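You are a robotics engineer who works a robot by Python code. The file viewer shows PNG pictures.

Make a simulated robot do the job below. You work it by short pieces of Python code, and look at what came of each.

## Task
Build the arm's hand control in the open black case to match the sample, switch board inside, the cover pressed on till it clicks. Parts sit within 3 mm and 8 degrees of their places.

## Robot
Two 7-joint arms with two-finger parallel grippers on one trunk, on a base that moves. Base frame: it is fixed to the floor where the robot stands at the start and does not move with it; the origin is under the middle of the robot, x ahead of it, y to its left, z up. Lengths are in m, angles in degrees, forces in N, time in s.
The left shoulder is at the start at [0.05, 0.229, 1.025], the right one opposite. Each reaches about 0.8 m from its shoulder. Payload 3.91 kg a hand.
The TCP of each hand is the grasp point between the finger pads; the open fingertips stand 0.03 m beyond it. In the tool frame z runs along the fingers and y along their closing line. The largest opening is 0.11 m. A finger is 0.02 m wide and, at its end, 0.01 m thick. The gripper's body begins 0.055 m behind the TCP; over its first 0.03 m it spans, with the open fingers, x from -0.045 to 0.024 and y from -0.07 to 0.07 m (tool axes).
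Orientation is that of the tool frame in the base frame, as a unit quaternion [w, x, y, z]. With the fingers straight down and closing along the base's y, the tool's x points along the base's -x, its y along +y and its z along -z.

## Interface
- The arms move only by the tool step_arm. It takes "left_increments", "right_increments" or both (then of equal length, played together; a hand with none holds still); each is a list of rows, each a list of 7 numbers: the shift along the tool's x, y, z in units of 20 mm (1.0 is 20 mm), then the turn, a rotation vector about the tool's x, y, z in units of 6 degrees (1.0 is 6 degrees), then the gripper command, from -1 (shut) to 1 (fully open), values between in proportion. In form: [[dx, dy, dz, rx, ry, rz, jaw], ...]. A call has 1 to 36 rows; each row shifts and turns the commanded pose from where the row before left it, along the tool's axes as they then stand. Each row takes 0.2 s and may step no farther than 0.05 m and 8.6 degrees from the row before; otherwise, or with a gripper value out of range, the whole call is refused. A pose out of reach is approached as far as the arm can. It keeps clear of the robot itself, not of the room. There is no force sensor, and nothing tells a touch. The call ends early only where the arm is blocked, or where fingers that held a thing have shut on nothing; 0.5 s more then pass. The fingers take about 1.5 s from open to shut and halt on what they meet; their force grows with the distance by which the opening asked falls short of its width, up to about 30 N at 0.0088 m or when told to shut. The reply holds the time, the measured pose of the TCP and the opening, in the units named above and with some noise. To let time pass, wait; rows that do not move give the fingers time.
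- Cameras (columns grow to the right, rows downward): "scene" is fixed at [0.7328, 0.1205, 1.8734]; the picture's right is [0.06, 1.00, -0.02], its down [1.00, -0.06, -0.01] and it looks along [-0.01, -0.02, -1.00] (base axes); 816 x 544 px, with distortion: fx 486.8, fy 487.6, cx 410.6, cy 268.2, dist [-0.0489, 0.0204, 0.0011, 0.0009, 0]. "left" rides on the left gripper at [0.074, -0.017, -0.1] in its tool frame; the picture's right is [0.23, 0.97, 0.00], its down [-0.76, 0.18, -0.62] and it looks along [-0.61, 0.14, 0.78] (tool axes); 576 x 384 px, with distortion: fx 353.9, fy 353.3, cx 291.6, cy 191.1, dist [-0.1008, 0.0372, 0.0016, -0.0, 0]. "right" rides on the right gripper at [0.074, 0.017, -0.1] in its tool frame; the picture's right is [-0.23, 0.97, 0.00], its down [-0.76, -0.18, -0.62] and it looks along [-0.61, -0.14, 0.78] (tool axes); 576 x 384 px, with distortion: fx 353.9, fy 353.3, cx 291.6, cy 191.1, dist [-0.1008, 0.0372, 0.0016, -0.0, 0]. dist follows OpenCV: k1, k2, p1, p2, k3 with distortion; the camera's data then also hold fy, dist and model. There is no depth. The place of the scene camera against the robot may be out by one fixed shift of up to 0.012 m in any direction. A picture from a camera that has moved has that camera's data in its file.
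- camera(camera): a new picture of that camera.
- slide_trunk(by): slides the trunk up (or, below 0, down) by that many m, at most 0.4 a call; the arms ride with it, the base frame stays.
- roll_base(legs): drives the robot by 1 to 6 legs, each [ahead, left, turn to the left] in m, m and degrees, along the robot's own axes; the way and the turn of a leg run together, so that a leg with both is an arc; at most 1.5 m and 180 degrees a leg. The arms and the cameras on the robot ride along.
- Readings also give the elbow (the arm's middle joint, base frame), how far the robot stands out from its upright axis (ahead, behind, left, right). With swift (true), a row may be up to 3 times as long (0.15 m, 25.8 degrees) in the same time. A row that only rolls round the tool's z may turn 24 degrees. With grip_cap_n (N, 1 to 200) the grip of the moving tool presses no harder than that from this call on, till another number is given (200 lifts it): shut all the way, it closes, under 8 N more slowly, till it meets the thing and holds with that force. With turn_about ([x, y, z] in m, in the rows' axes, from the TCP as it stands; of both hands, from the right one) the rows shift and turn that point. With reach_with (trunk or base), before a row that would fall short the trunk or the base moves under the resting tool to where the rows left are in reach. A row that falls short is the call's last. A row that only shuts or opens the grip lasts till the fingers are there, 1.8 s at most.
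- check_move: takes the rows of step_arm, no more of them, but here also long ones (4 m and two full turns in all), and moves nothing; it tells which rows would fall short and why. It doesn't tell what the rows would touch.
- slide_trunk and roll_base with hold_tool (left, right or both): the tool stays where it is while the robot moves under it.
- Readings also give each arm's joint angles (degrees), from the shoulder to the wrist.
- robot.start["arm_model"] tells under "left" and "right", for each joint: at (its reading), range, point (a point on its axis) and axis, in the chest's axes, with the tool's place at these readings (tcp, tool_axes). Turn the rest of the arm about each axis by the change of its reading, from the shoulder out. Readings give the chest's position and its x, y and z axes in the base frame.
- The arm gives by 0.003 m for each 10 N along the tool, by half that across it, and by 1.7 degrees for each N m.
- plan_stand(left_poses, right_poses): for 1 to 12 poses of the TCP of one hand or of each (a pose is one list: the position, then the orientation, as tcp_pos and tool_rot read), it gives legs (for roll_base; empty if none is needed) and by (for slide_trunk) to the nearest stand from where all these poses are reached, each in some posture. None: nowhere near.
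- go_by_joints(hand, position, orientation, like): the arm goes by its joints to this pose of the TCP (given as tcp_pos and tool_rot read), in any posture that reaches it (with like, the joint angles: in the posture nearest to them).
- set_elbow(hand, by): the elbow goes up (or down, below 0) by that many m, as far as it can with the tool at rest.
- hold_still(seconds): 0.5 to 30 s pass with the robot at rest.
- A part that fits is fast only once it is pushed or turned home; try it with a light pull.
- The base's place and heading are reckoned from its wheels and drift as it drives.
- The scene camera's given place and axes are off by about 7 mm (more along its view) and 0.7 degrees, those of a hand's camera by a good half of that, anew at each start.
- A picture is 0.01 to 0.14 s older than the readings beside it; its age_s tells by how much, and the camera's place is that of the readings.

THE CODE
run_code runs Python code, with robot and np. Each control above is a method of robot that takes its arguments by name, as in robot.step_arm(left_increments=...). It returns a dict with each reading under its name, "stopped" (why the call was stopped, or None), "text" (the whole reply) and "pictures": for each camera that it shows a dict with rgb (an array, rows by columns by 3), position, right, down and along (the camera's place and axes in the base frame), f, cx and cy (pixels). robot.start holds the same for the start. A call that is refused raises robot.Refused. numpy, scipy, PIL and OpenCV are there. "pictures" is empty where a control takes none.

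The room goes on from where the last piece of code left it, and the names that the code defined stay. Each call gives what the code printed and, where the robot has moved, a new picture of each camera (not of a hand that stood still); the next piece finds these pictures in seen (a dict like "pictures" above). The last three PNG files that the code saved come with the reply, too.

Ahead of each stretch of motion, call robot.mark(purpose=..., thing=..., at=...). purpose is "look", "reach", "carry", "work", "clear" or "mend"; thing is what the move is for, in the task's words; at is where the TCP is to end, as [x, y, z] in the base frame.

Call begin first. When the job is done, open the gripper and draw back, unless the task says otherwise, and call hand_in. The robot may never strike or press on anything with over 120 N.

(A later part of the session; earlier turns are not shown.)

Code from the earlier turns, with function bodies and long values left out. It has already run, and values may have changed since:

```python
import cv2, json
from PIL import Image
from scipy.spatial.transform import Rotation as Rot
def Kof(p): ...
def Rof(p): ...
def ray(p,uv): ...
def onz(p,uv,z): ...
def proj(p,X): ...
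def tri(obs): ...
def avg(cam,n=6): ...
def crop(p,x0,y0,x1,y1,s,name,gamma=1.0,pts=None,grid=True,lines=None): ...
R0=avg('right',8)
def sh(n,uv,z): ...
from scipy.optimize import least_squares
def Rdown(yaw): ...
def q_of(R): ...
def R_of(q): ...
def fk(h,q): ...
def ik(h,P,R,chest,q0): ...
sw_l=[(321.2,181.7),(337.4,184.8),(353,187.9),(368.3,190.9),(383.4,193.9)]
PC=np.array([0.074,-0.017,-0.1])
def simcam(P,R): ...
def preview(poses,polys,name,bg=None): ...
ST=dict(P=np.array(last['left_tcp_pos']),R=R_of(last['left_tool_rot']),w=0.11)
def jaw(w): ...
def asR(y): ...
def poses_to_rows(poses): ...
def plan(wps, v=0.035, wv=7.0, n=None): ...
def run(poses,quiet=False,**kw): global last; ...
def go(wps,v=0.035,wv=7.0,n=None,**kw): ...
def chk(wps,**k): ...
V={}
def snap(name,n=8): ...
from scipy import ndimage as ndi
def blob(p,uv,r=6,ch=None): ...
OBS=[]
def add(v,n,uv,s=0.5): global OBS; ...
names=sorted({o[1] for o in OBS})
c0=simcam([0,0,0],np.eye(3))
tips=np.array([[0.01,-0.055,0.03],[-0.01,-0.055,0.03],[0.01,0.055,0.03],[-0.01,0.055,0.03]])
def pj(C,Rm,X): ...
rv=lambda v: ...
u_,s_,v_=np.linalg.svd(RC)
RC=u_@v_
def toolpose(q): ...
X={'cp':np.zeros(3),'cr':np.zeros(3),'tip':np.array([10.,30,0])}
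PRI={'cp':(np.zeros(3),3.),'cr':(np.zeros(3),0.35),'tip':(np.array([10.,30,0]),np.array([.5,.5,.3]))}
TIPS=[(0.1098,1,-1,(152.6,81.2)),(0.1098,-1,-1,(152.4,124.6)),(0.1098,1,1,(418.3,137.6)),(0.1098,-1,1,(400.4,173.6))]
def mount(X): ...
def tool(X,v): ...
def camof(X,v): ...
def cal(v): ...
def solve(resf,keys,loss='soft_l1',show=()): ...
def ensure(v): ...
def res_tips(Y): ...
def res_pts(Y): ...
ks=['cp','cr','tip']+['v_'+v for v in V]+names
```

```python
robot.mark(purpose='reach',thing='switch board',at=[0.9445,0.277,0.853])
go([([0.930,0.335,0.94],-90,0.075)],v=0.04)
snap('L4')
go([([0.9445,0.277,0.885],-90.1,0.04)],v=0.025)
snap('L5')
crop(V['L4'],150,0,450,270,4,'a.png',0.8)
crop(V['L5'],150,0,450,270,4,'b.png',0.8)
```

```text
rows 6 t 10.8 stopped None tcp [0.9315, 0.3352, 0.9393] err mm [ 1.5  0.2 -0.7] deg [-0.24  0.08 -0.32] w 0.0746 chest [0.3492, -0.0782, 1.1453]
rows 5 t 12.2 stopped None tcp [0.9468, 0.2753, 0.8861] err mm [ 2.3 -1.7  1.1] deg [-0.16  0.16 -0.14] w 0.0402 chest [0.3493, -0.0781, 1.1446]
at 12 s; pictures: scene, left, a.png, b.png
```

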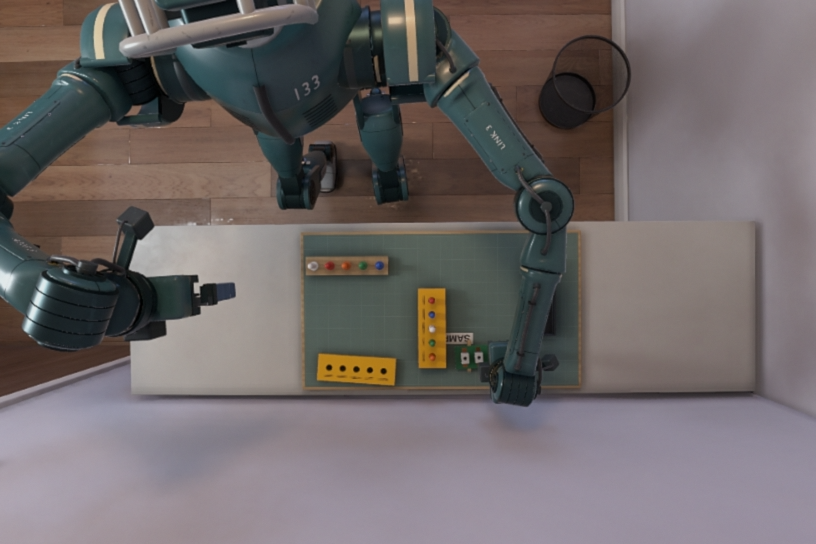

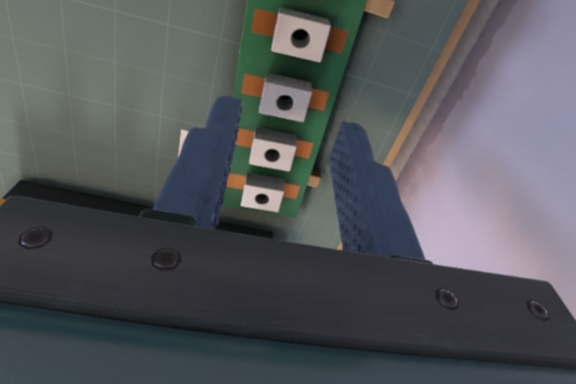

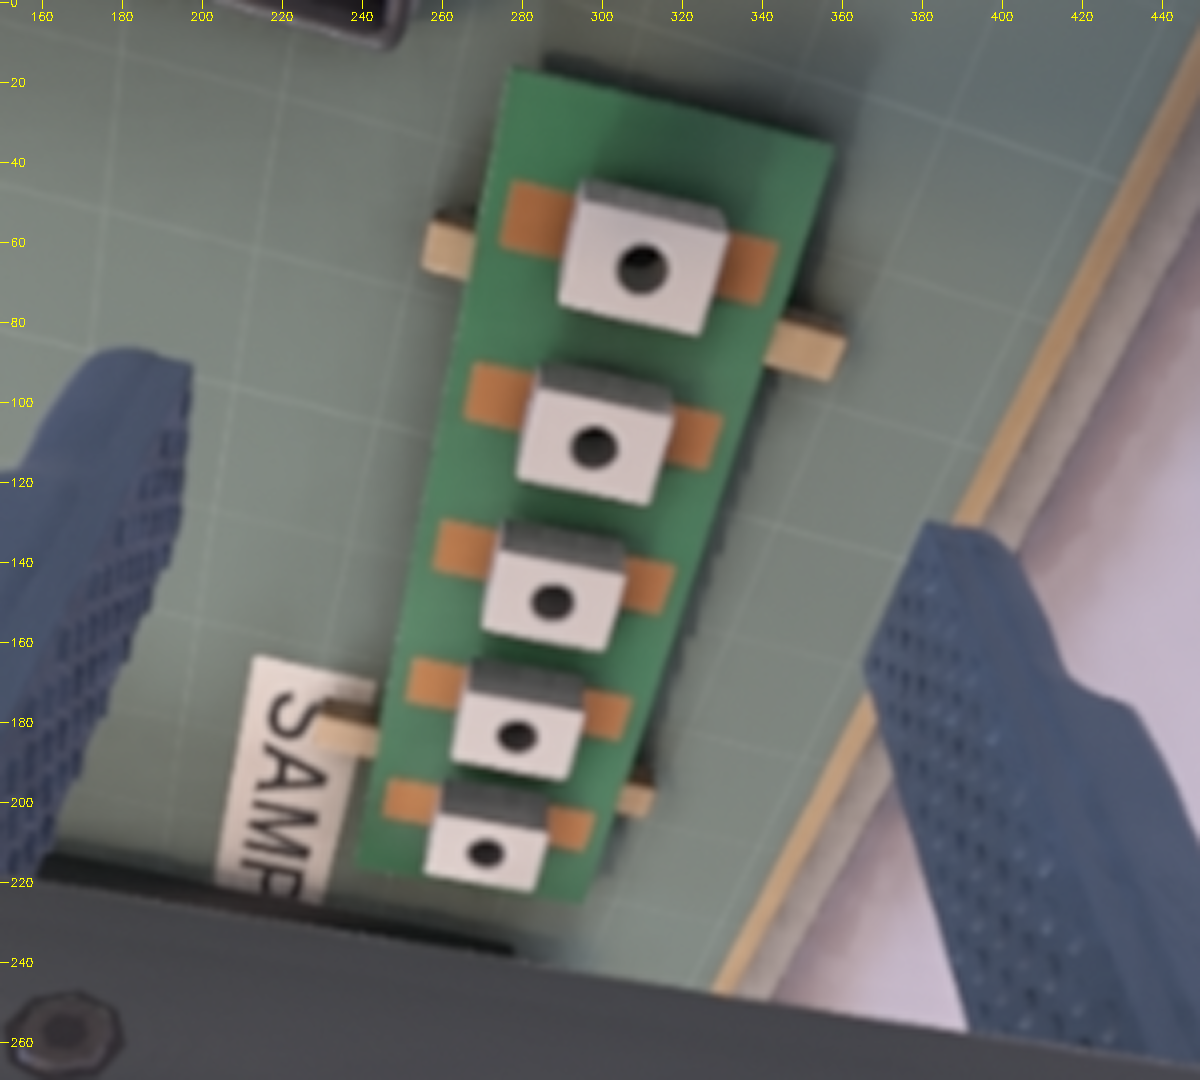

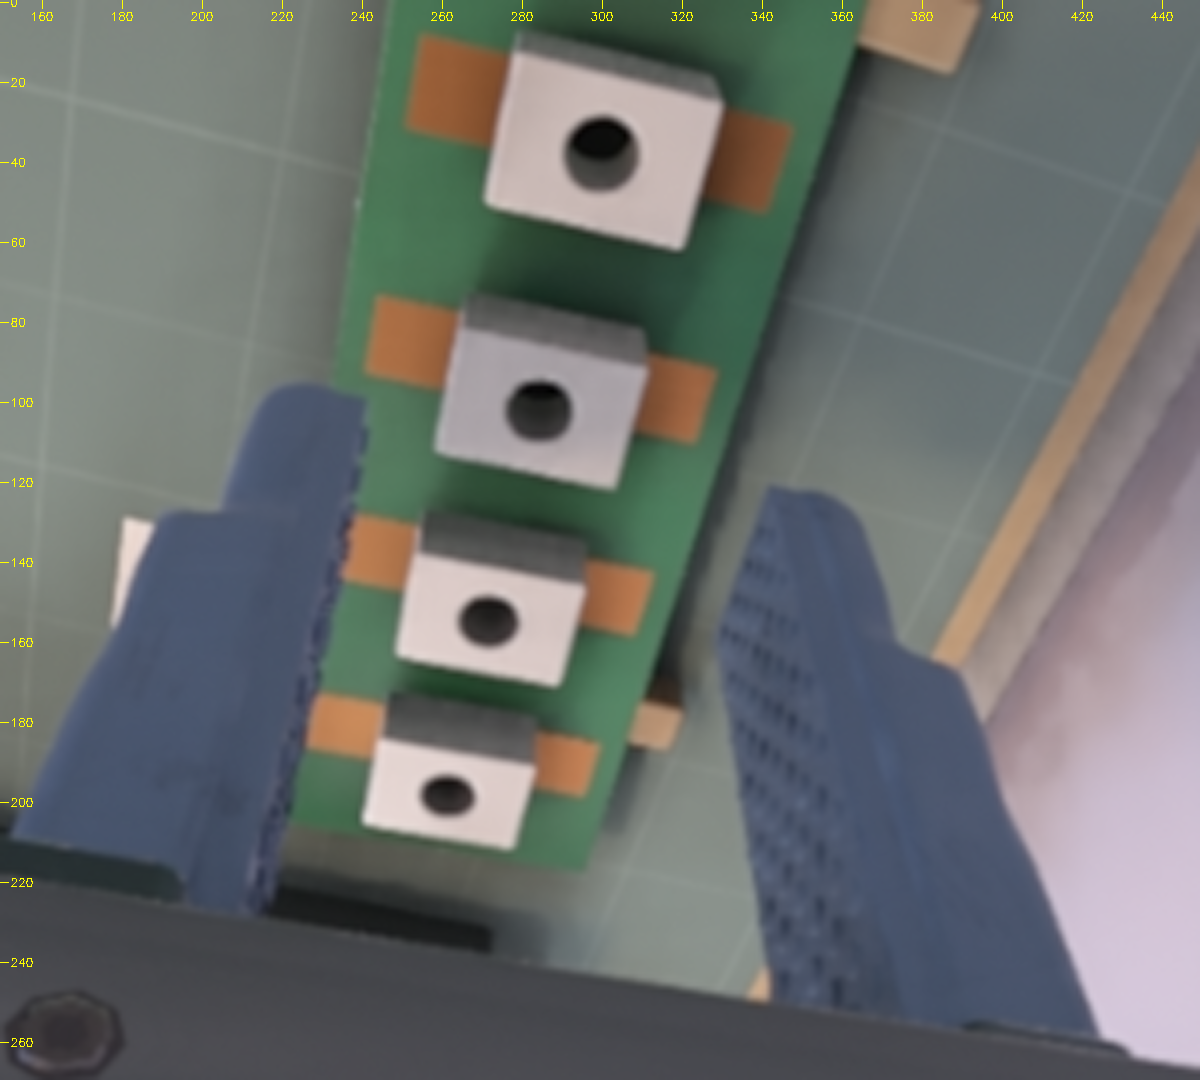

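```python
def gmask(v):
    q=V[v];m=np.ones((384,576),np.uint8);uu,vv=np.meshgrid(np.arange(576),np.arange(384))
    m[vv>207+(uu-100)*0.155]=0
    p,r=mount(X);w=q['w']/2
    for s in(-1,1):
        for (z0,z1,t0,t1,a0,a1) in[(0.0305,0.0,0.0105,0.012,0.010,0.011),(0.008,-0.05,0.018,0.02,0.011,0.013)]:
            pts=np.array([[sx*a,s*(w+tt),z] for z,t,a in((z0,t0,a0),(z1,t1,a1)) for sx in(-1,1) for tt in(0,t)])
            cv2.fillConvexPoly(m,cv2.convexHull(pj(p,r,pts).astype(np.int32)),0)
    for poly in q.get('occ',[]): cv2.fillPoly(m,[np.array(poly,np.int32)],0)
    m[:2]=0;m[:,:2]=0;m[:,-2:]=0
    return cv2.erode(m,np.ones((7,7),np.uint8))
def frame(p): # x y z yaw [rx ry] in mm, deg
    M=rv([0,0,p[3]])
    if len(p)>4: M=rv([p[4],p[5],0])@M
    return np.array(p[:3]),M
def seg(a,b,n,m=0.12):
    t=np.linspace(m,1-m,n)[:,None];return np.array(a)*(1-t)+np.array(b)*t
def rect(cx,a,b,z,na,nb,m=0.15):
    c=[(cx-a/2,-b/2,z),(cx+a/2,-b/2,z),(cx+a/2,b/2,z),(cx-a/2,b/2,z)]
    return [seg(c[i],c[(i+1)%4],(na,nb)[i%2],min(m,3/(a,b)[i%2])) for i in range(4)]
def circ(cx,cy,z,r,n=16):
    t=np.arange(n)*2*np.pi/n;return np.c_[cx+r*np.cos(t),cy+r*np.sin(t),np.full(n,z)]
def place(curves,p):
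    t,M=frame(p);return [(c@M.T+t)/1000 for c in curves]
# curves run anticlockwise seen from above; pol=+1: brighter inside
def board_curves(Y):
    a,b,rh,h,L,W,pt=Y['bshape'];cs=[];meta=[]
    for i in range(5):
        cs+=rect((i-2)*pt,a,b,0,5,5);meta+=[(1,'g')]*4
        cs+=[circ((i-2)*pt,0,0,rh)];meta+=[(-1,'g')]
    cs+=rect(0,L,W,-h,16,8);meta+=[(1,'green')]*4
    return cs,meta
def chan(q,c):
    if c not in q.setdefault('ch',{}):
        f=q['f32'];s=f.sum(2)+20
        q['ch'][c]={'g':lambda:f@np.array([.3,.59,.11],np.float32),'green':lambda:300*(f[...,1]-f[...,0])/s,'yel':lambda:f[...,0]-f[...,2],'r':lambda:f[...,0]}[c]()
    return q['ch'][c]
MOD={};EDG={}
def model(Y,mn,v):
    fn,key,inhand=MOD[mn];cs,meta=fn(Y);cs=place(cs,Y[key])
    if inhand:
        p,r=mount(Y);D=np.diag([-1.,1,-1]);return cs,meta,(D@p,D@r)   # frame: at the TCP, axes as the base's at yaw 0
    return cs,meta,camof(Y,v)
def measure(v,mn,rng=3,only=None,minc=4,sig=0.35):
    q=V[v];cs,meta,cam=model(X,mn,v);mask=gmask(v);out=[];k0=0
    d=np.arange(-rng-1,rng+1.01,0.125)
    for j,(c,(pol,ch)) in enumerate(zip(cs,meta)):
        uv=pj(*cam,c);T=np.gradient(uv,axis=0)
        if np.linalg.norm(c[0]-c[-1])<1.5*np.linalg.norm(c[0]-c[1]) and len(c)>6: T=np.roll(uv,-1,0)-np.roll(uv,1,0)
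        N=np.c_[T[:,1],-T[:,0]];N/=np.linalg.norm(N,axis=1)[:,None]   # points inward
        if only is None or j in only:
            if 'sp'+ch not in q: q['sp'+ch]=ndi.spline_filter(chan(q,ch).astype(float))
            for i in range(len(c)):
                u=uv[i]
                if not(0<=u[0]<575 and 0<=u[1]<383) or not mask[int(u[1]+.5),int(u[0]+.5)]:continue
                tt=np.array([-N[i,1],N[i,0]])
                pr=np.mean([ndi.map_coordinates(q['sp'+ch],(u+o*tt+d[:,None]*N[i])[:,::-1].T,prefilter=False,mode='nearest') for o in(-.6,0,.6)],0)
                g=(pr[8:]-pr[:-8]);gg=g*pol if pol else abs(g);k=np.argmax(gg)
                if 1<k<len(gg)-2 and gg[k]>minc:
                    dk=.5*(gg[k-1]-gg[k+1])/(gg[k-1]-2*gg[k]+gg[k+1])
                    out.append((k0+i,*(u+(d[k+4]+dk*.125)*N[i]),*N[i],np.sign(g[k])*(ch=='g')))
        k0+=len(c)
    EDG[(v,mn)]=(np.array(out),sig);return len(out)
def res_edge(Y,keys=None):
    out=[]
    for (v,mn) in (keys or EDG):
        E,sig=EDG[(v,mn)]
        if len(E)==0: continue
        cs,meta,cam=model(Y,mn,v);uv=pj(*cam,np.vstack(cs)[E[:,0].astype(int)])
        out.append((((uv-E[:,1:3])*E[:,3:5]).sum(1)-Y['bias'][0]*E[:,5])/sig)
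    return out
def draw(v,mns,box,s,name,gamma=0.8,pts=True):
    L=[];P=[]
    for mn in mns:
        cs,meta,cam=model(X,mn,v);L+=[np.clip(pj(*cam,c),-2000,2000) for c in cs]
        if pts and (v,mn) in EDG and len(EDG[(v,mn)][0]):P+=list(EDG[(v,mn)][0][:,1:3])
    crop(V[v],*box,s,name,gamma,pts=P,lines=L)
X['bias']=np.zeros(1);PRI['bias']=(np.zeros(1),.3)
X['bshape']=np.array([18,24,8,13,162,52,30.]);X['b0']=np.array([944.6,276.9,831.7,89.85,0,0]);PRI['b0']=(X['b0'].copy(),np.array([99,99,99,9,.05,.05]))
MOD['b0']=(board_curves,'b0',False)
for v in V: ensure(v)
TIPS+=[(0.0746,1,-1,(197.7,90.2)),(0.0746,1,1,(381,129.2)),(0.0746,-1,1,(365.2,165.8)),(0.0402,1,-1,(241,99)),(0.0402,1,1,(341.5,120.8)),(0.0402,-1,1,(329,158.5))]
for i,u in enumerate([(271,212.8),(278.8,183.5),(287.7,150),(298,111.5),(310,66.8)]): add('L4','sw%d'%i,blob(V['L4'],u,9),0.3)
for i,u in enumerate([(261.4,198.3),(271.7,154.8),(284.3,102.2),(299.9,38)]): add('L5','sw%d'%i,blob(V['L5'],u,12),0.3)
add('L4','lab0',(213,163));add('L5','lab0',(180.4,128.8))
ks=['cp','cr','tip']+['v_'+v for v in V]
print(solve(res_pts,ks+names,show=ks+['sw2','lab0']))
X['b0'][:3]=X['sw2']
OBS=[o for o in OBS if o[1]=='lab0']
for rng in(3,1.5):
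    print([measure(v,'b0',rng) for v in V])
    print(solve(lambda Y:res_pts(Y)+res_edge(Y),ks+['lab0','b0','bshape','bias'],show=(ks+['lab0','b0','bshape','bias'] if rng<2 else ())))
draw('L4',['b0'],(200,0,400,240),5,'a.png')
crop(V['L2'],330,0,440,200,6,'b.png',0.5);crop(V['L3'],150,0,410,150,6,'c.png',0.5)
```

```text
cp [-4.19  1.32 -1.01] +- [0.43 0.33 0.75]
cr [-0.37  0.19 -0.06] +- [0.11 0.11 0.08]
tip [ 9.6  30.03  0.69] +- [0.09 0.49 0.19]
v_L1 [-0.05 -0.   -0.05 -0.01  0.03  0.01] +- [0.39 0.38 0.39 0.07 0.07 0.07]
v_L2 [ 0.06  0.18  0.18  0.   -0.04  0.05] +- [0.36 0.34 0.37 0.07 0.07 0.07]
v_L3 [-0.15 -0.12 -0.04 -0.01  0.02 -0.02] +- [0.34 0.33 0.35 0.07 0.07 0.07]
v_L4 [ 0.65  0.05 -0.12  0.02 -0.04  0.02] +- [0.35 0.29 0.35 0.07 0.08 0.07]
v_L5 [-0.41 -0.1   0.03  0.    0.01 -0.02] +- [0.33 0.31 0.35 0.08 0.08 0.07]
sw2 [944.1  277.72 833.68] +- [0.36 0.53 1.14]
lab0 [892.4  240.28 812.14] +- [0.42 0.62 1.16]
0.43571765909933763
[221, 140, 97, 146, 105]
1.9439416472036073
[219, 177, 151, 225, 166]
cp [-4.11  1.91 -0.89] +- [0.37 0.25 0.74]
cr [-0.13  0.13 -0.07] +- [0.08 0.08 0.08]
tip [ 9.57 30.02  0.64] +- [0.09 0.49 0.19]
v_L1 [-0.22  0.19  0.    0.1   0.05  0.05] +- [0.4  0.39 0.38 0.07 0.06 0.06]
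v_L2 [-0.05  0.35  0.31  0.05 -0.03  0.04] +- [0.34 0.36 0.36 0.07 0.07 0.06]
v_L3 [-0.01 -0.39 -0.01 -0.   -0.01  0.01] +- [0.32 0.33 0.34 0.07 0.07 0.06]
v_L4 [ 1.22 -0.06 -0.37  0.01  0.18  0.02] +- [0.39 0.26 0.29 0.07 0.12 0.05]
v_L5 [-0.45 -0.09  0.05 -0.03  0.06 -0.  ] +- [0.34 0.26 0.31 0.07 0.08 0.05]
lab0 [892.17 239.96 812.26] +- [0.4  0.51 0.98]
b0 [944.01 277.49 833.54  89.81  -0.02  -0.11] +- [0.36 0.36 0.82 0.1  0.05 0.08]
bshape [ 15.62  21.79   3.99  13.24 163.79  51.35  29.96] +- [0.07 0.07 0.03 0.1  0.27 0.13 0.05]
bias [0.39] +- [0.03]
0.9121488784165238
at 12 s; pictures: a.png, b.png, c.png
```

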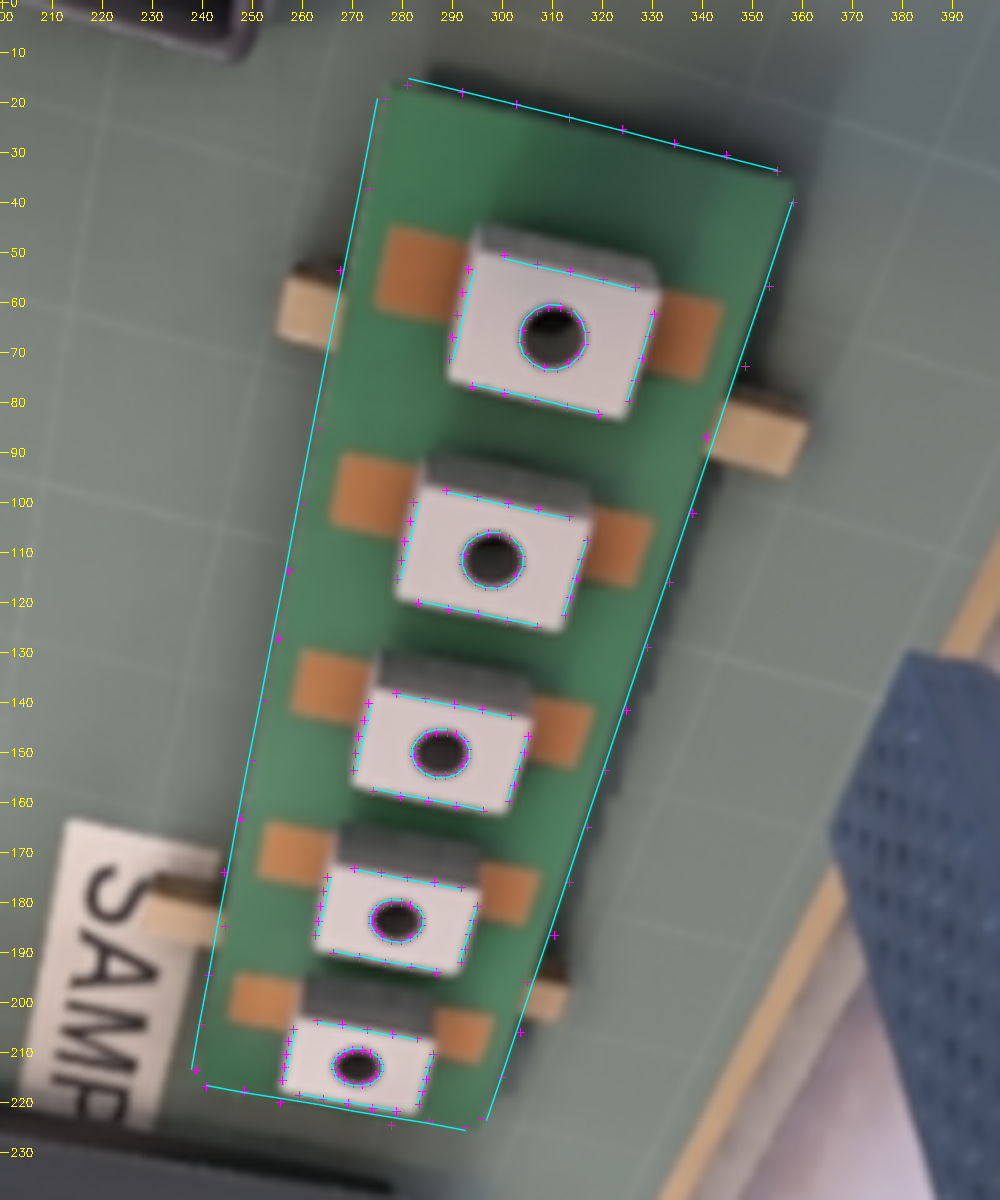

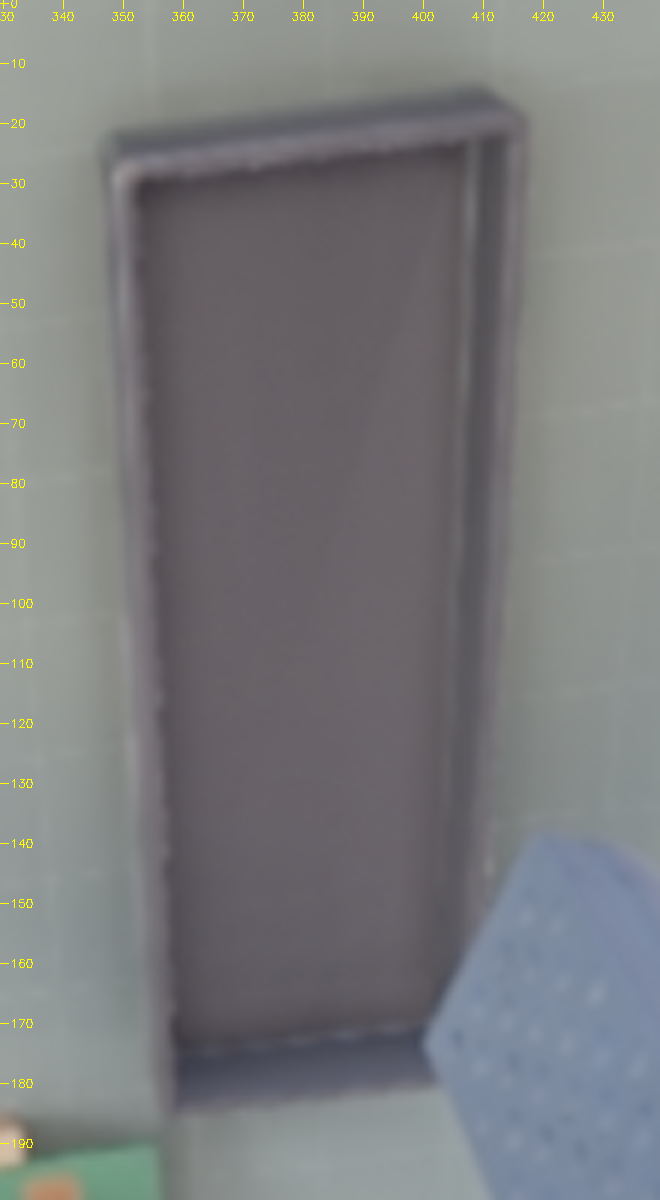

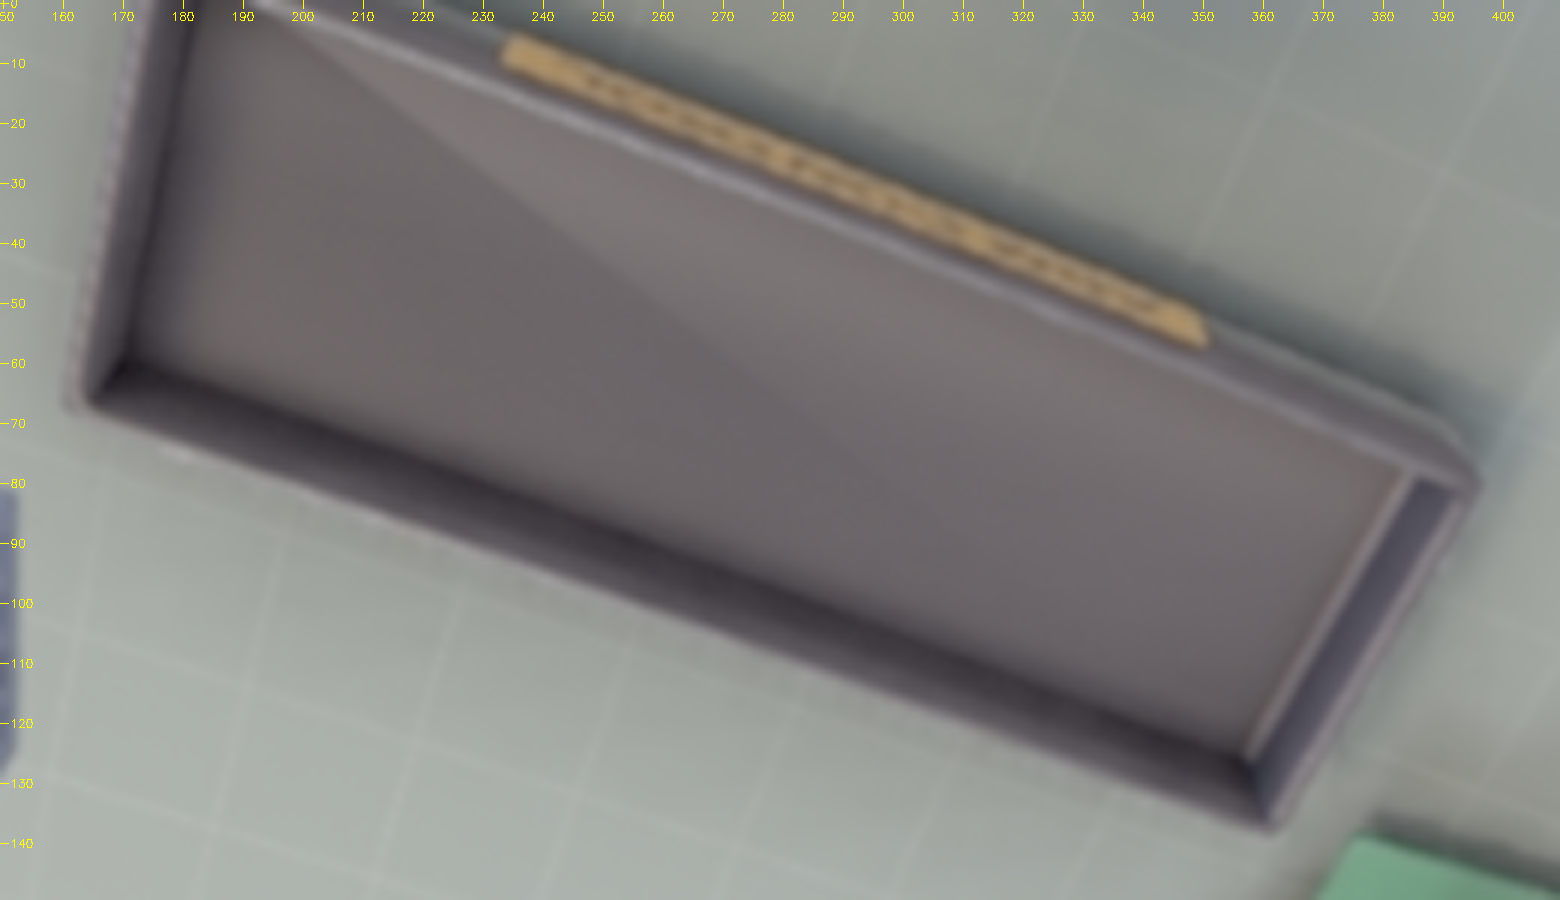

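```python
print(V['L5']['position'],seen['left']['position'],toolpose(seen['left'])[0],ST['P'])
for v in V: print(v,((toolpose(V[v])[0]-V[v]['cmdP'])*1000).round(2),((V[v]['tcp']-V[v]['cmdP'])*1000).round(2),np.degrees(Rot.from_matrix(toolpose(V[v])[1]@V[v]['cmdR'].T).as_rotvec()).round(2))
def board_curves(Y):
    a,b,rh,h,L,W,pt=Y['bshape'];cs=[];meta=[]
    for i in range(5):
        cs+=rect((i-2)*pt,a,b,0,5,5);meta+=[(1,'g')]*4
        cs+=[circ((i-2)*pt,0,0,rh)];meta+=[(-1,'g')]
    return cs,meta
MOD['b0']=(board_curves,'b0',False);PRI['bshape']=(np.array([16,22,4,13,162,50,30.]),np.array([1,1,1,1,1,1,.05]))
for v in V: measure(v,'b0',1.5)
for n,l in {'b_nl':{'L1':(397.7,181.8),'L2':(355.5,190.4),'L3':(375.8,138.3),'L4':(277.2,16.3)},'b_nr':{'L1':(313.8,164.2),'L2':(222.3,211.2),'L4':(238.5,215.6)},'b_fl':{'L2':(358.8,220.6),'L4':(358.2,36.2)},'b_fr':{'L4':(294.8,225.2),'L5':(295.8,217.2),'L1':(305.8,185.8)}}.items():
    for v,u in l.items(): add(v,n,u,0.6)
    X[n]=tri([(cal(v),np.array(u)) for v,u in l.items()])[0]*1000
PTS=['lab0','b_nl','b_nr','b_fl','b_fr']
def case_curves(Y):
    L,W,t,H=Y['cshape']
    return rect(0,L,W,0,24,10)+rect(0,L-2*t,W-2*t,0,24,10)+rect(0,L,W,-H,24,10),[(-1,'g')]*12
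# sides: 0:-y 1:+x 2:+y 3:-x
X['cshape']=np.array([169,58,2.5,20.]);PRI['cshape']=(X['cshape'].copy(),np.array([9,9,1,3.]));X['c0']=np.array([821.5,393,832,-3.2])
MOD['c0']=(case_curves,'c0',False)
sel={'L1':[2,4,7],'L2':[1,2,4,6,7],'L3':[0,1,3,5,6,7],'L4':[0]}
for rng in(3,2,1.2):
    print([measure(v,'c0',rng,only=s,minc=2,sig=0.5) for v,s in sel.items()])
    print(solve(lambda Y:res_edge(Y,[k for k in EDG if k[1]=='c0']),['c0','cshape'],show=['c0','cshape']))
allk=ks+PTS+['b0','bshape','bias','c0','cshape']
print(solve(lambda Y:res_pts(Y)+res_edge(Y),allk,show=allk))
draw('L2',['c0'],(330,0,440,200),6,'b.png',0.5);draw('L3',['c0'],(150,0,410,150),6,'c.png',0.5)
```

```text
[0.9302 0.3502 0.9862] [0.9302 0.3502 0.9862] [0.9466 0.2758 0.8864] [0.9445 0.277  0.885 ]
L1 [1.03 0.79 0.31] [0. 0. 0.] [ 0.05  0.   -0.22]
L2 [-0.02  1.06 -0.6 ] [ 0.6  2.1 -1.2] [-0.22 -0.26 -0.06]
L3 [ 1.08  0.64 -0.14] [0.5 0.3 0.1] [-0.21 -0.   -0.17]
L4 [ 0.85 -0.5   1.36] [ 1.5  0.2 -0.7] [-0.21  0.05 -0.44]
L5 [ 2.08 -1.16  1.36] [ 2.3 -1.7  1.1] [-0.15  0.1  -0.25]
[29, 70, 76, 2]
c0 [820.48 392.81 834.84  -3.52] +- [0.07 0.06 0.2  0.06]
cshape [164.55  54.12   0.18  20.  ] +- [0.26 0.19 0.12 3.  ]
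1.7161589281362226
[34, 74, 83, 1]
c0 [820.43 392.82 835.01  -3.39] +- [0.07 0.05 0.19 0.06]
cshape [164.32  53.86   0.08  20.  ] +- [0.24 0.18 0.11 3.  ]
1.5079971677216086
[33, 61, 83, 1]
c0 [820.36 393.02 835.53  -3.5 ] +- [0.07 0.06 0.2  0.06]
cshape [163.95  53.98   0.    20.  ] +- [0.24 0.18 0.11 3.  ]
1.1775245557825154
cp [-3.83  1.63 -1.03] +- [0.36 0.26 0.73]
cr [-0.22  0.06 -0.11] +- [0.08 0.08 0.08]
tip [ 9.6  30.03  0.72] +- [0.09 0.49 0.18]
v_L1 [-0.32  0.06  0.26  0.1   0.13 -0.04] +- [0.41 0.37 0.4  0.08 0.07 0.06]
v_L2 [-0.05  0.35 -0.68 -0.07 -0.1   0.09] +- [0.31 0.35 0.4  0.07 0.08 0.06]
v_L3 [ 0.17 -0.39  0.54  0.05  0.17  0.05] +- [0.33 0.3  0.34 0.07 0.1  0.06]
v_L4 [ 0.84  0.03 -0.41 -0.01 -0.04  0.02] +- [0.34 0.25 0.31 0.07 0.08 0.05]
v_L5 [-0.44 -0.05  0.19 -0.04  0.    0.01] +- [0.32 0.26 0.31 0.07 0.08 0.05]
lab0 [892.34 240.1  812.62] +- [0.4  0.5  0.97]
b_nl [919.71 358.69 821.11] +- [0.47 0.47 1.13]
b_nr [919.22 197.43 821.54] +- [0.59 0.71 1.14]
b_fl [969.5  358.5  820.65] +- [0.67 0.55 1.6 ]
b_fr [968.93 196.22 820.75] +- [0.56 0.97 1.32]
b0 [944.04 277.65 833.97  89.86  -0.02   0.03] +- [0.34 0.36 0.8  0.1  0.05 0.05]
bshape [ 15.63  21.82   3.99  13.   162.    50.    29.97] +- [0.06 0.07 0.03 1.   1.   1.   0.04]
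bias [0.39] +- [0.03]
c0 [820.22 393.   836.09  -3.42] +- [0.35 0.36 0.81 0.11]
cshape [163.94  53.92  -0.06  20.  ] +- [0.34 0.2  0.11 3.  ]
0.6039306534046421
at 12 s; pictures: b.png, c.png
```

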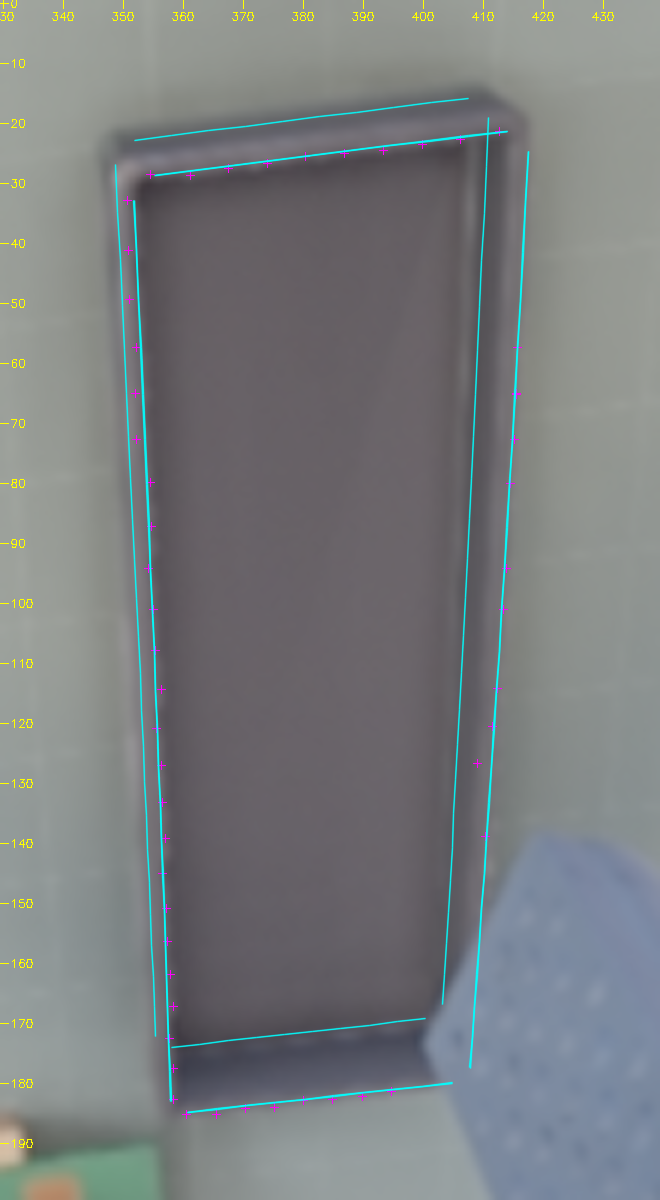

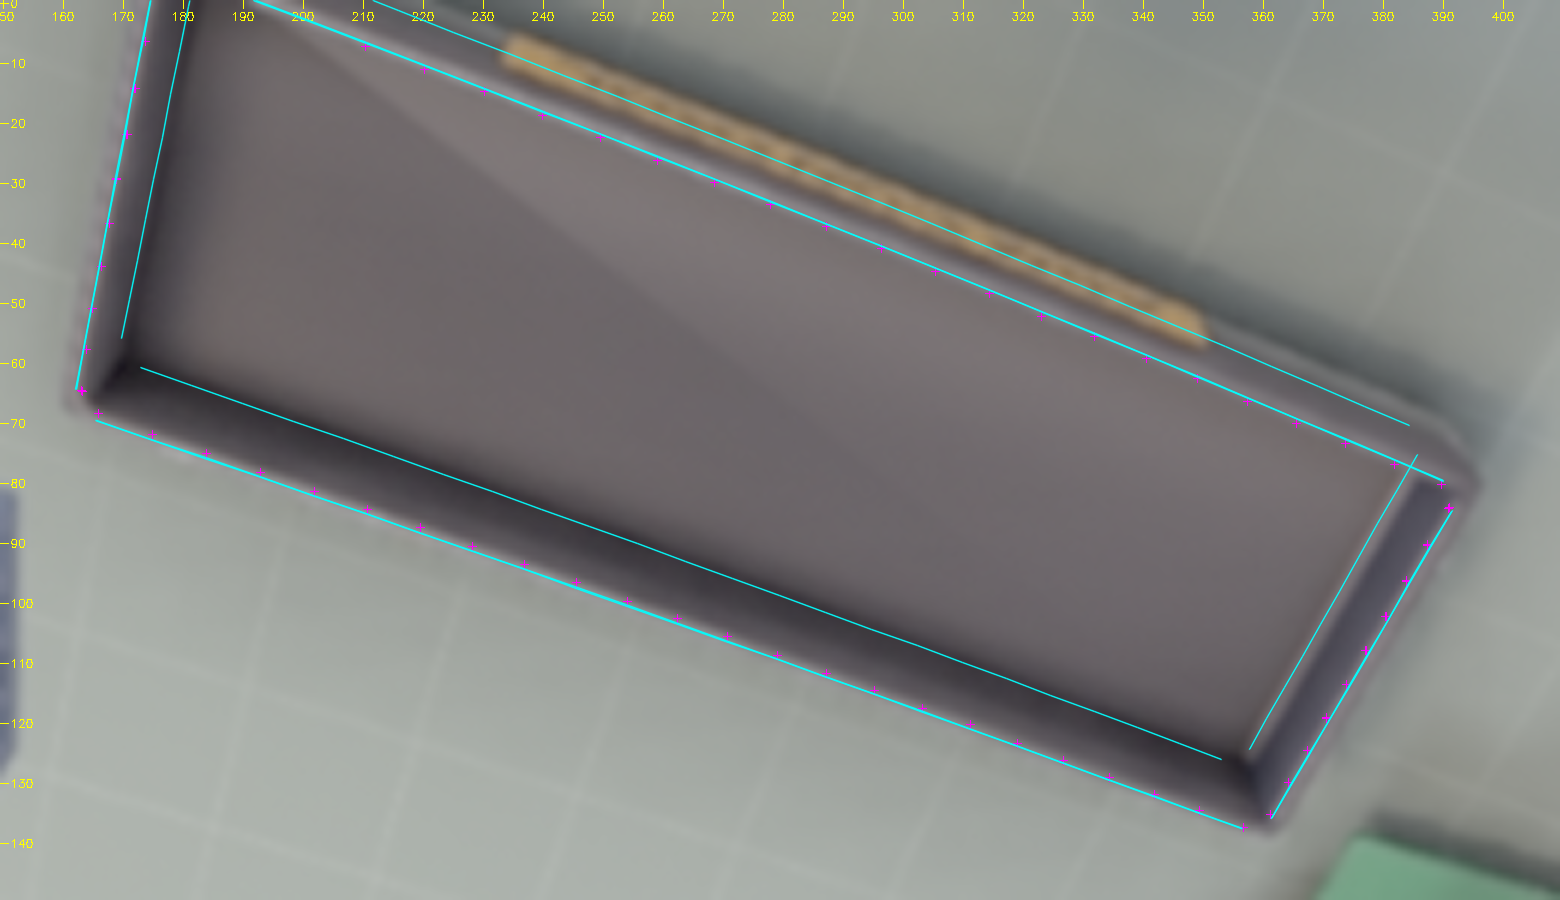

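```python
def toolpose(q):
    Rm=Rof(q)@RC.T; P=q['position']-Rm@PC
    if 'tcp' in q: return (P+q['tcp'])/2,Rot.from_matrix([Rm,q['rot']]).mean().as_matrix()
    return P,Rm
for v in V: V[v].pop('tp',None)
for k in [k for k in EDG if k[1]=='c0']: del EDG[k]
allk=ks+PTS+['b0','bshape','bias']
print(solve(lambda Y:res_pts(Y)+res_edge(Y),allk,show=ks+['b0','lab0']))
ST['P']=tool(X,'L5')[0];ST['R']=rv([-0.2,0.08,-0.2])@ST['R']
b=X['b0'];G=np.array([b[0]/1000,b[1]/1000,b[2]/1000+0.0215]);yw=b[3]-180
robot.mark(purpose='reach',thing='switch board',at=G.tolist())
go([(G+[0,0,0.015],yw,0.036),(G,yw,0.033)],v=0.012)
snap('L6')
crop(V['L6'],150,0,450,270,4,'a.png',0.8)
ensure('L6');measure('L6','b0',3,only=[0,1,2,3,4,5,6,7,8,9,11,13,14,15,16,17,18,19]);print(solve(lambda Y:res_edge(Y,[('L6','b0')]),['v_L6'],show=['v_L6']),tool(X,'L6')[0],G)
```

```text
cp [-3.55  1.28 -1.29] +- [0.38 0.25 0.73]
cr [-0.37  0.04 -0.06] +- [0.08 0.08 0.08]
tip [ 9.65 30.04  0.83] +- [0.09 0.49 0.19]
v_L1 [-0.16 -0.   -0.09 -0.01  0.03  0.01] +- [0.39 0.37 0.38 0.07 0.06 0.06]
v_L2 [-0.17 -0.02  0.11 -0.02 -0.02  0.01] +- [0.35 0.33 0.34 0.07 0.06 0.06]
v_L3 [ 0.08 -0.05 -0.3   0.09  0.01  0.01] +- [0.32 0.3  0.37 0.08 0.07 0.06]
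v_L4 [ 0.68 -0.2   0.14 -0.05 -0.03  0.  ] +- [0.31 0.26 0.29 0.07 0.08 0.05]
v_L5 [-0.3   0.28  0.13 -0.02  0.    0.  ] +- [0.3  0.27 0.31 0.07 0.08 0.05]
b0 [944.26 277.9  834.09  89.87   0.01   0.03] +- [0.31 0.38 0.84 0.1  0.05 0.05]
lab0 [892.59 240.28 812.53] +- [0.37 0.52 0.99]
0.4467794794102152
rows 5 t 13.5 stopped None tcp [0.9428, 0.2781, 0.8534] err mm [-1.5  0.2 -2.2] deg [ 0.49 -0.   -0.03] w 0.0341 chest [0.3493, -0.0782, 1.1446]
v_L6 [ 0.49  0.16  0.84 -0.13  0.   -0.07] +- [0.04 0.06 0.14 0.1  0.08 0.04]
0.7697392473504084 [0.9439 0.2786 0.8547] [0.9443 0.2779 0.8556]
at 14 s; pictures: scene, left, a.png
```

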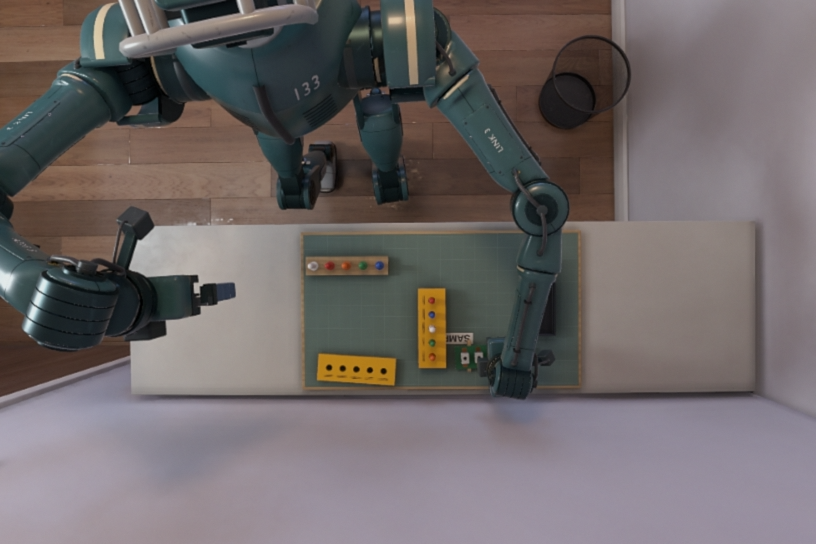

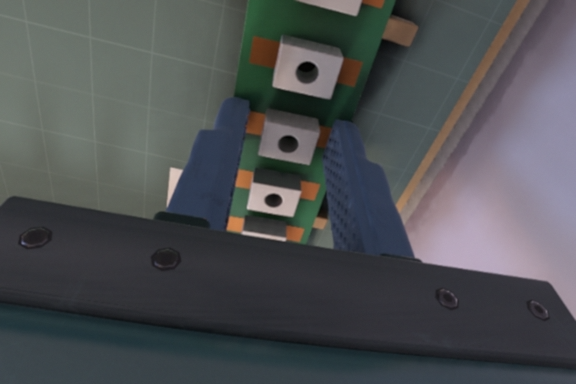

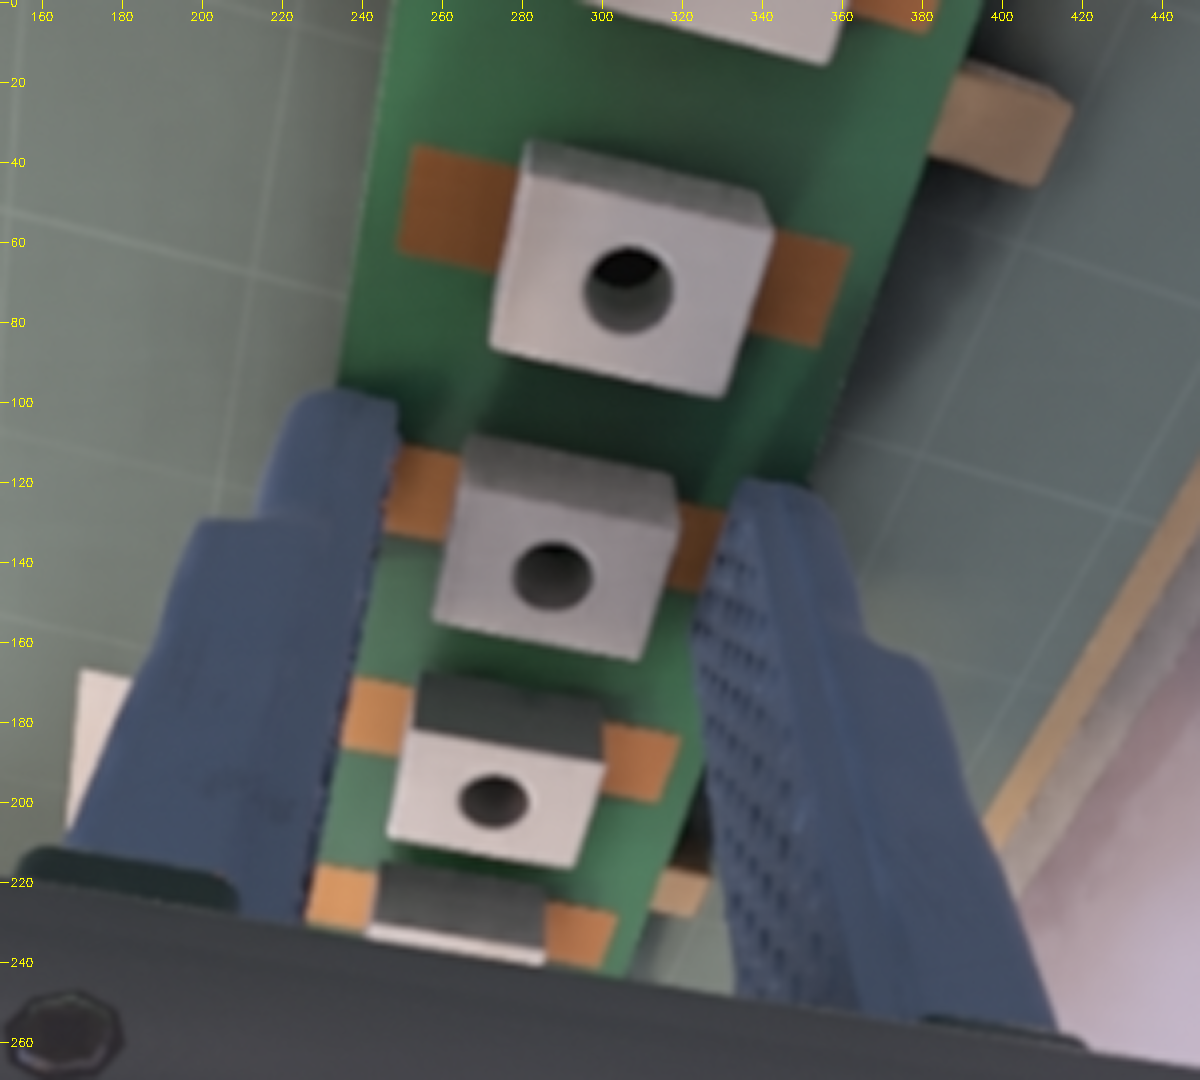

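```python
def grip(w,**kw): return run([(ST['P'],ST['R'],w)],**kw)
grip(0.0)
snap('L7')
cr=place([np.array([[-84,-29,0],[84,-29,0],[84,29,0],[-84,29,0.]])],[820.5,393,834,-3.3])[0]
def prev2(poses,bg,extra,held=None):
    out=[]
    for P,y in poses:
        Rm=Rdown(y);p,r=mount(X);im=V[bg]['rgb'].copy()
        for pl in extra: cv2.polylines(im,[pj(P+Rm@p,Rm@r,pl).astype(np.int32)],True,(255,255,0),1)
        out.append(im)
    Image.fromarray(np.hstack(out)).save('a.png')
prev2([([0.835,0.335,0.90],-20),([0.83,0.325,0.91],-10),([0.84,0.33,0.92],-35)],'L7',[cr])
```

```text
rows 1 t 14.3 stopped None tcp [0.9429, 0.2781, 0.8536] err mm [-1.4  0.2 -2. ] deg [ 0.49 -0.   -0.03] w 0.0214 chest [0.3493, -0.0782, 1.1446]
at 14 s; pictures: scene, left, a.png
```

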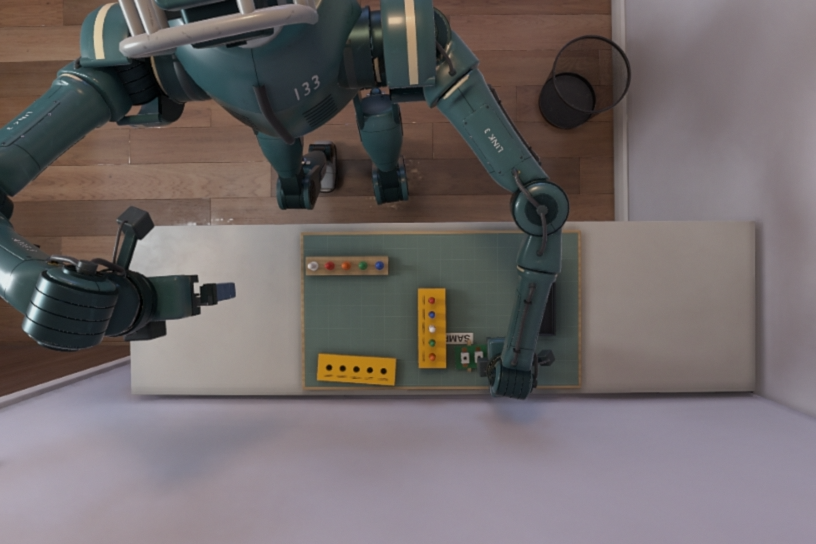

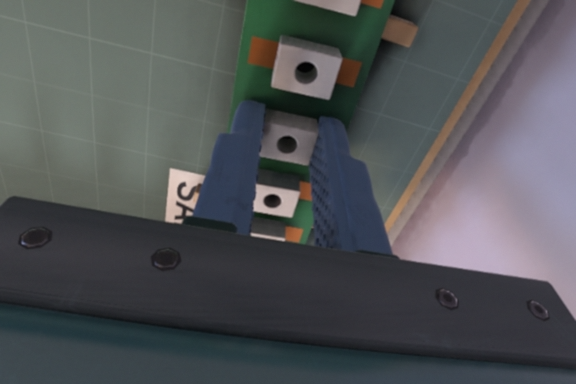

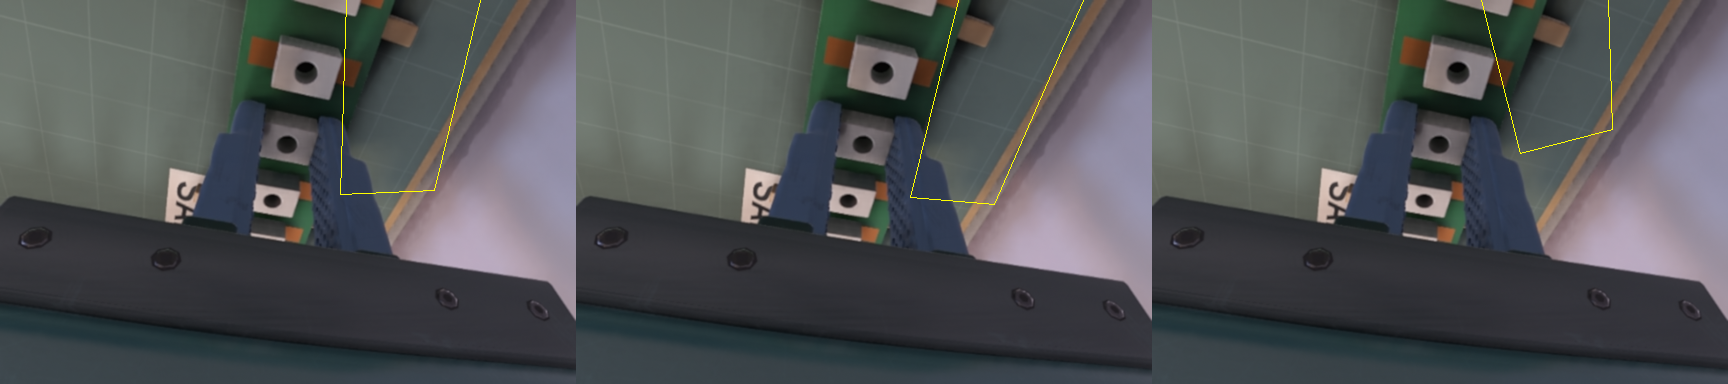

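```python
robot.mark(purpose='carry',thing='switch board',at=[0.8205,0.393,0.852])
P=ST['P']
go([(P+[0,0,0.025],yw,0,0.02),([0.915,0.285,0.905],-75,0),([0.832,0.322,0.898],-16,0)],v=0.035)
snap('L8')
crop(V['L8'],300,0,576,250,5,'a.png',0.55)
```

```text
rows 15 t 17.8 stopped None tcp [0.8312, 0.3224, 0.8983] err mm [-0.8  0.4  0.3] deg [ 0.23 -0.03  0.26] w 0.0214 chest [0.3494, -0.0782, 1.1448]
at 18 s; pictures: scene, left, a.png
```

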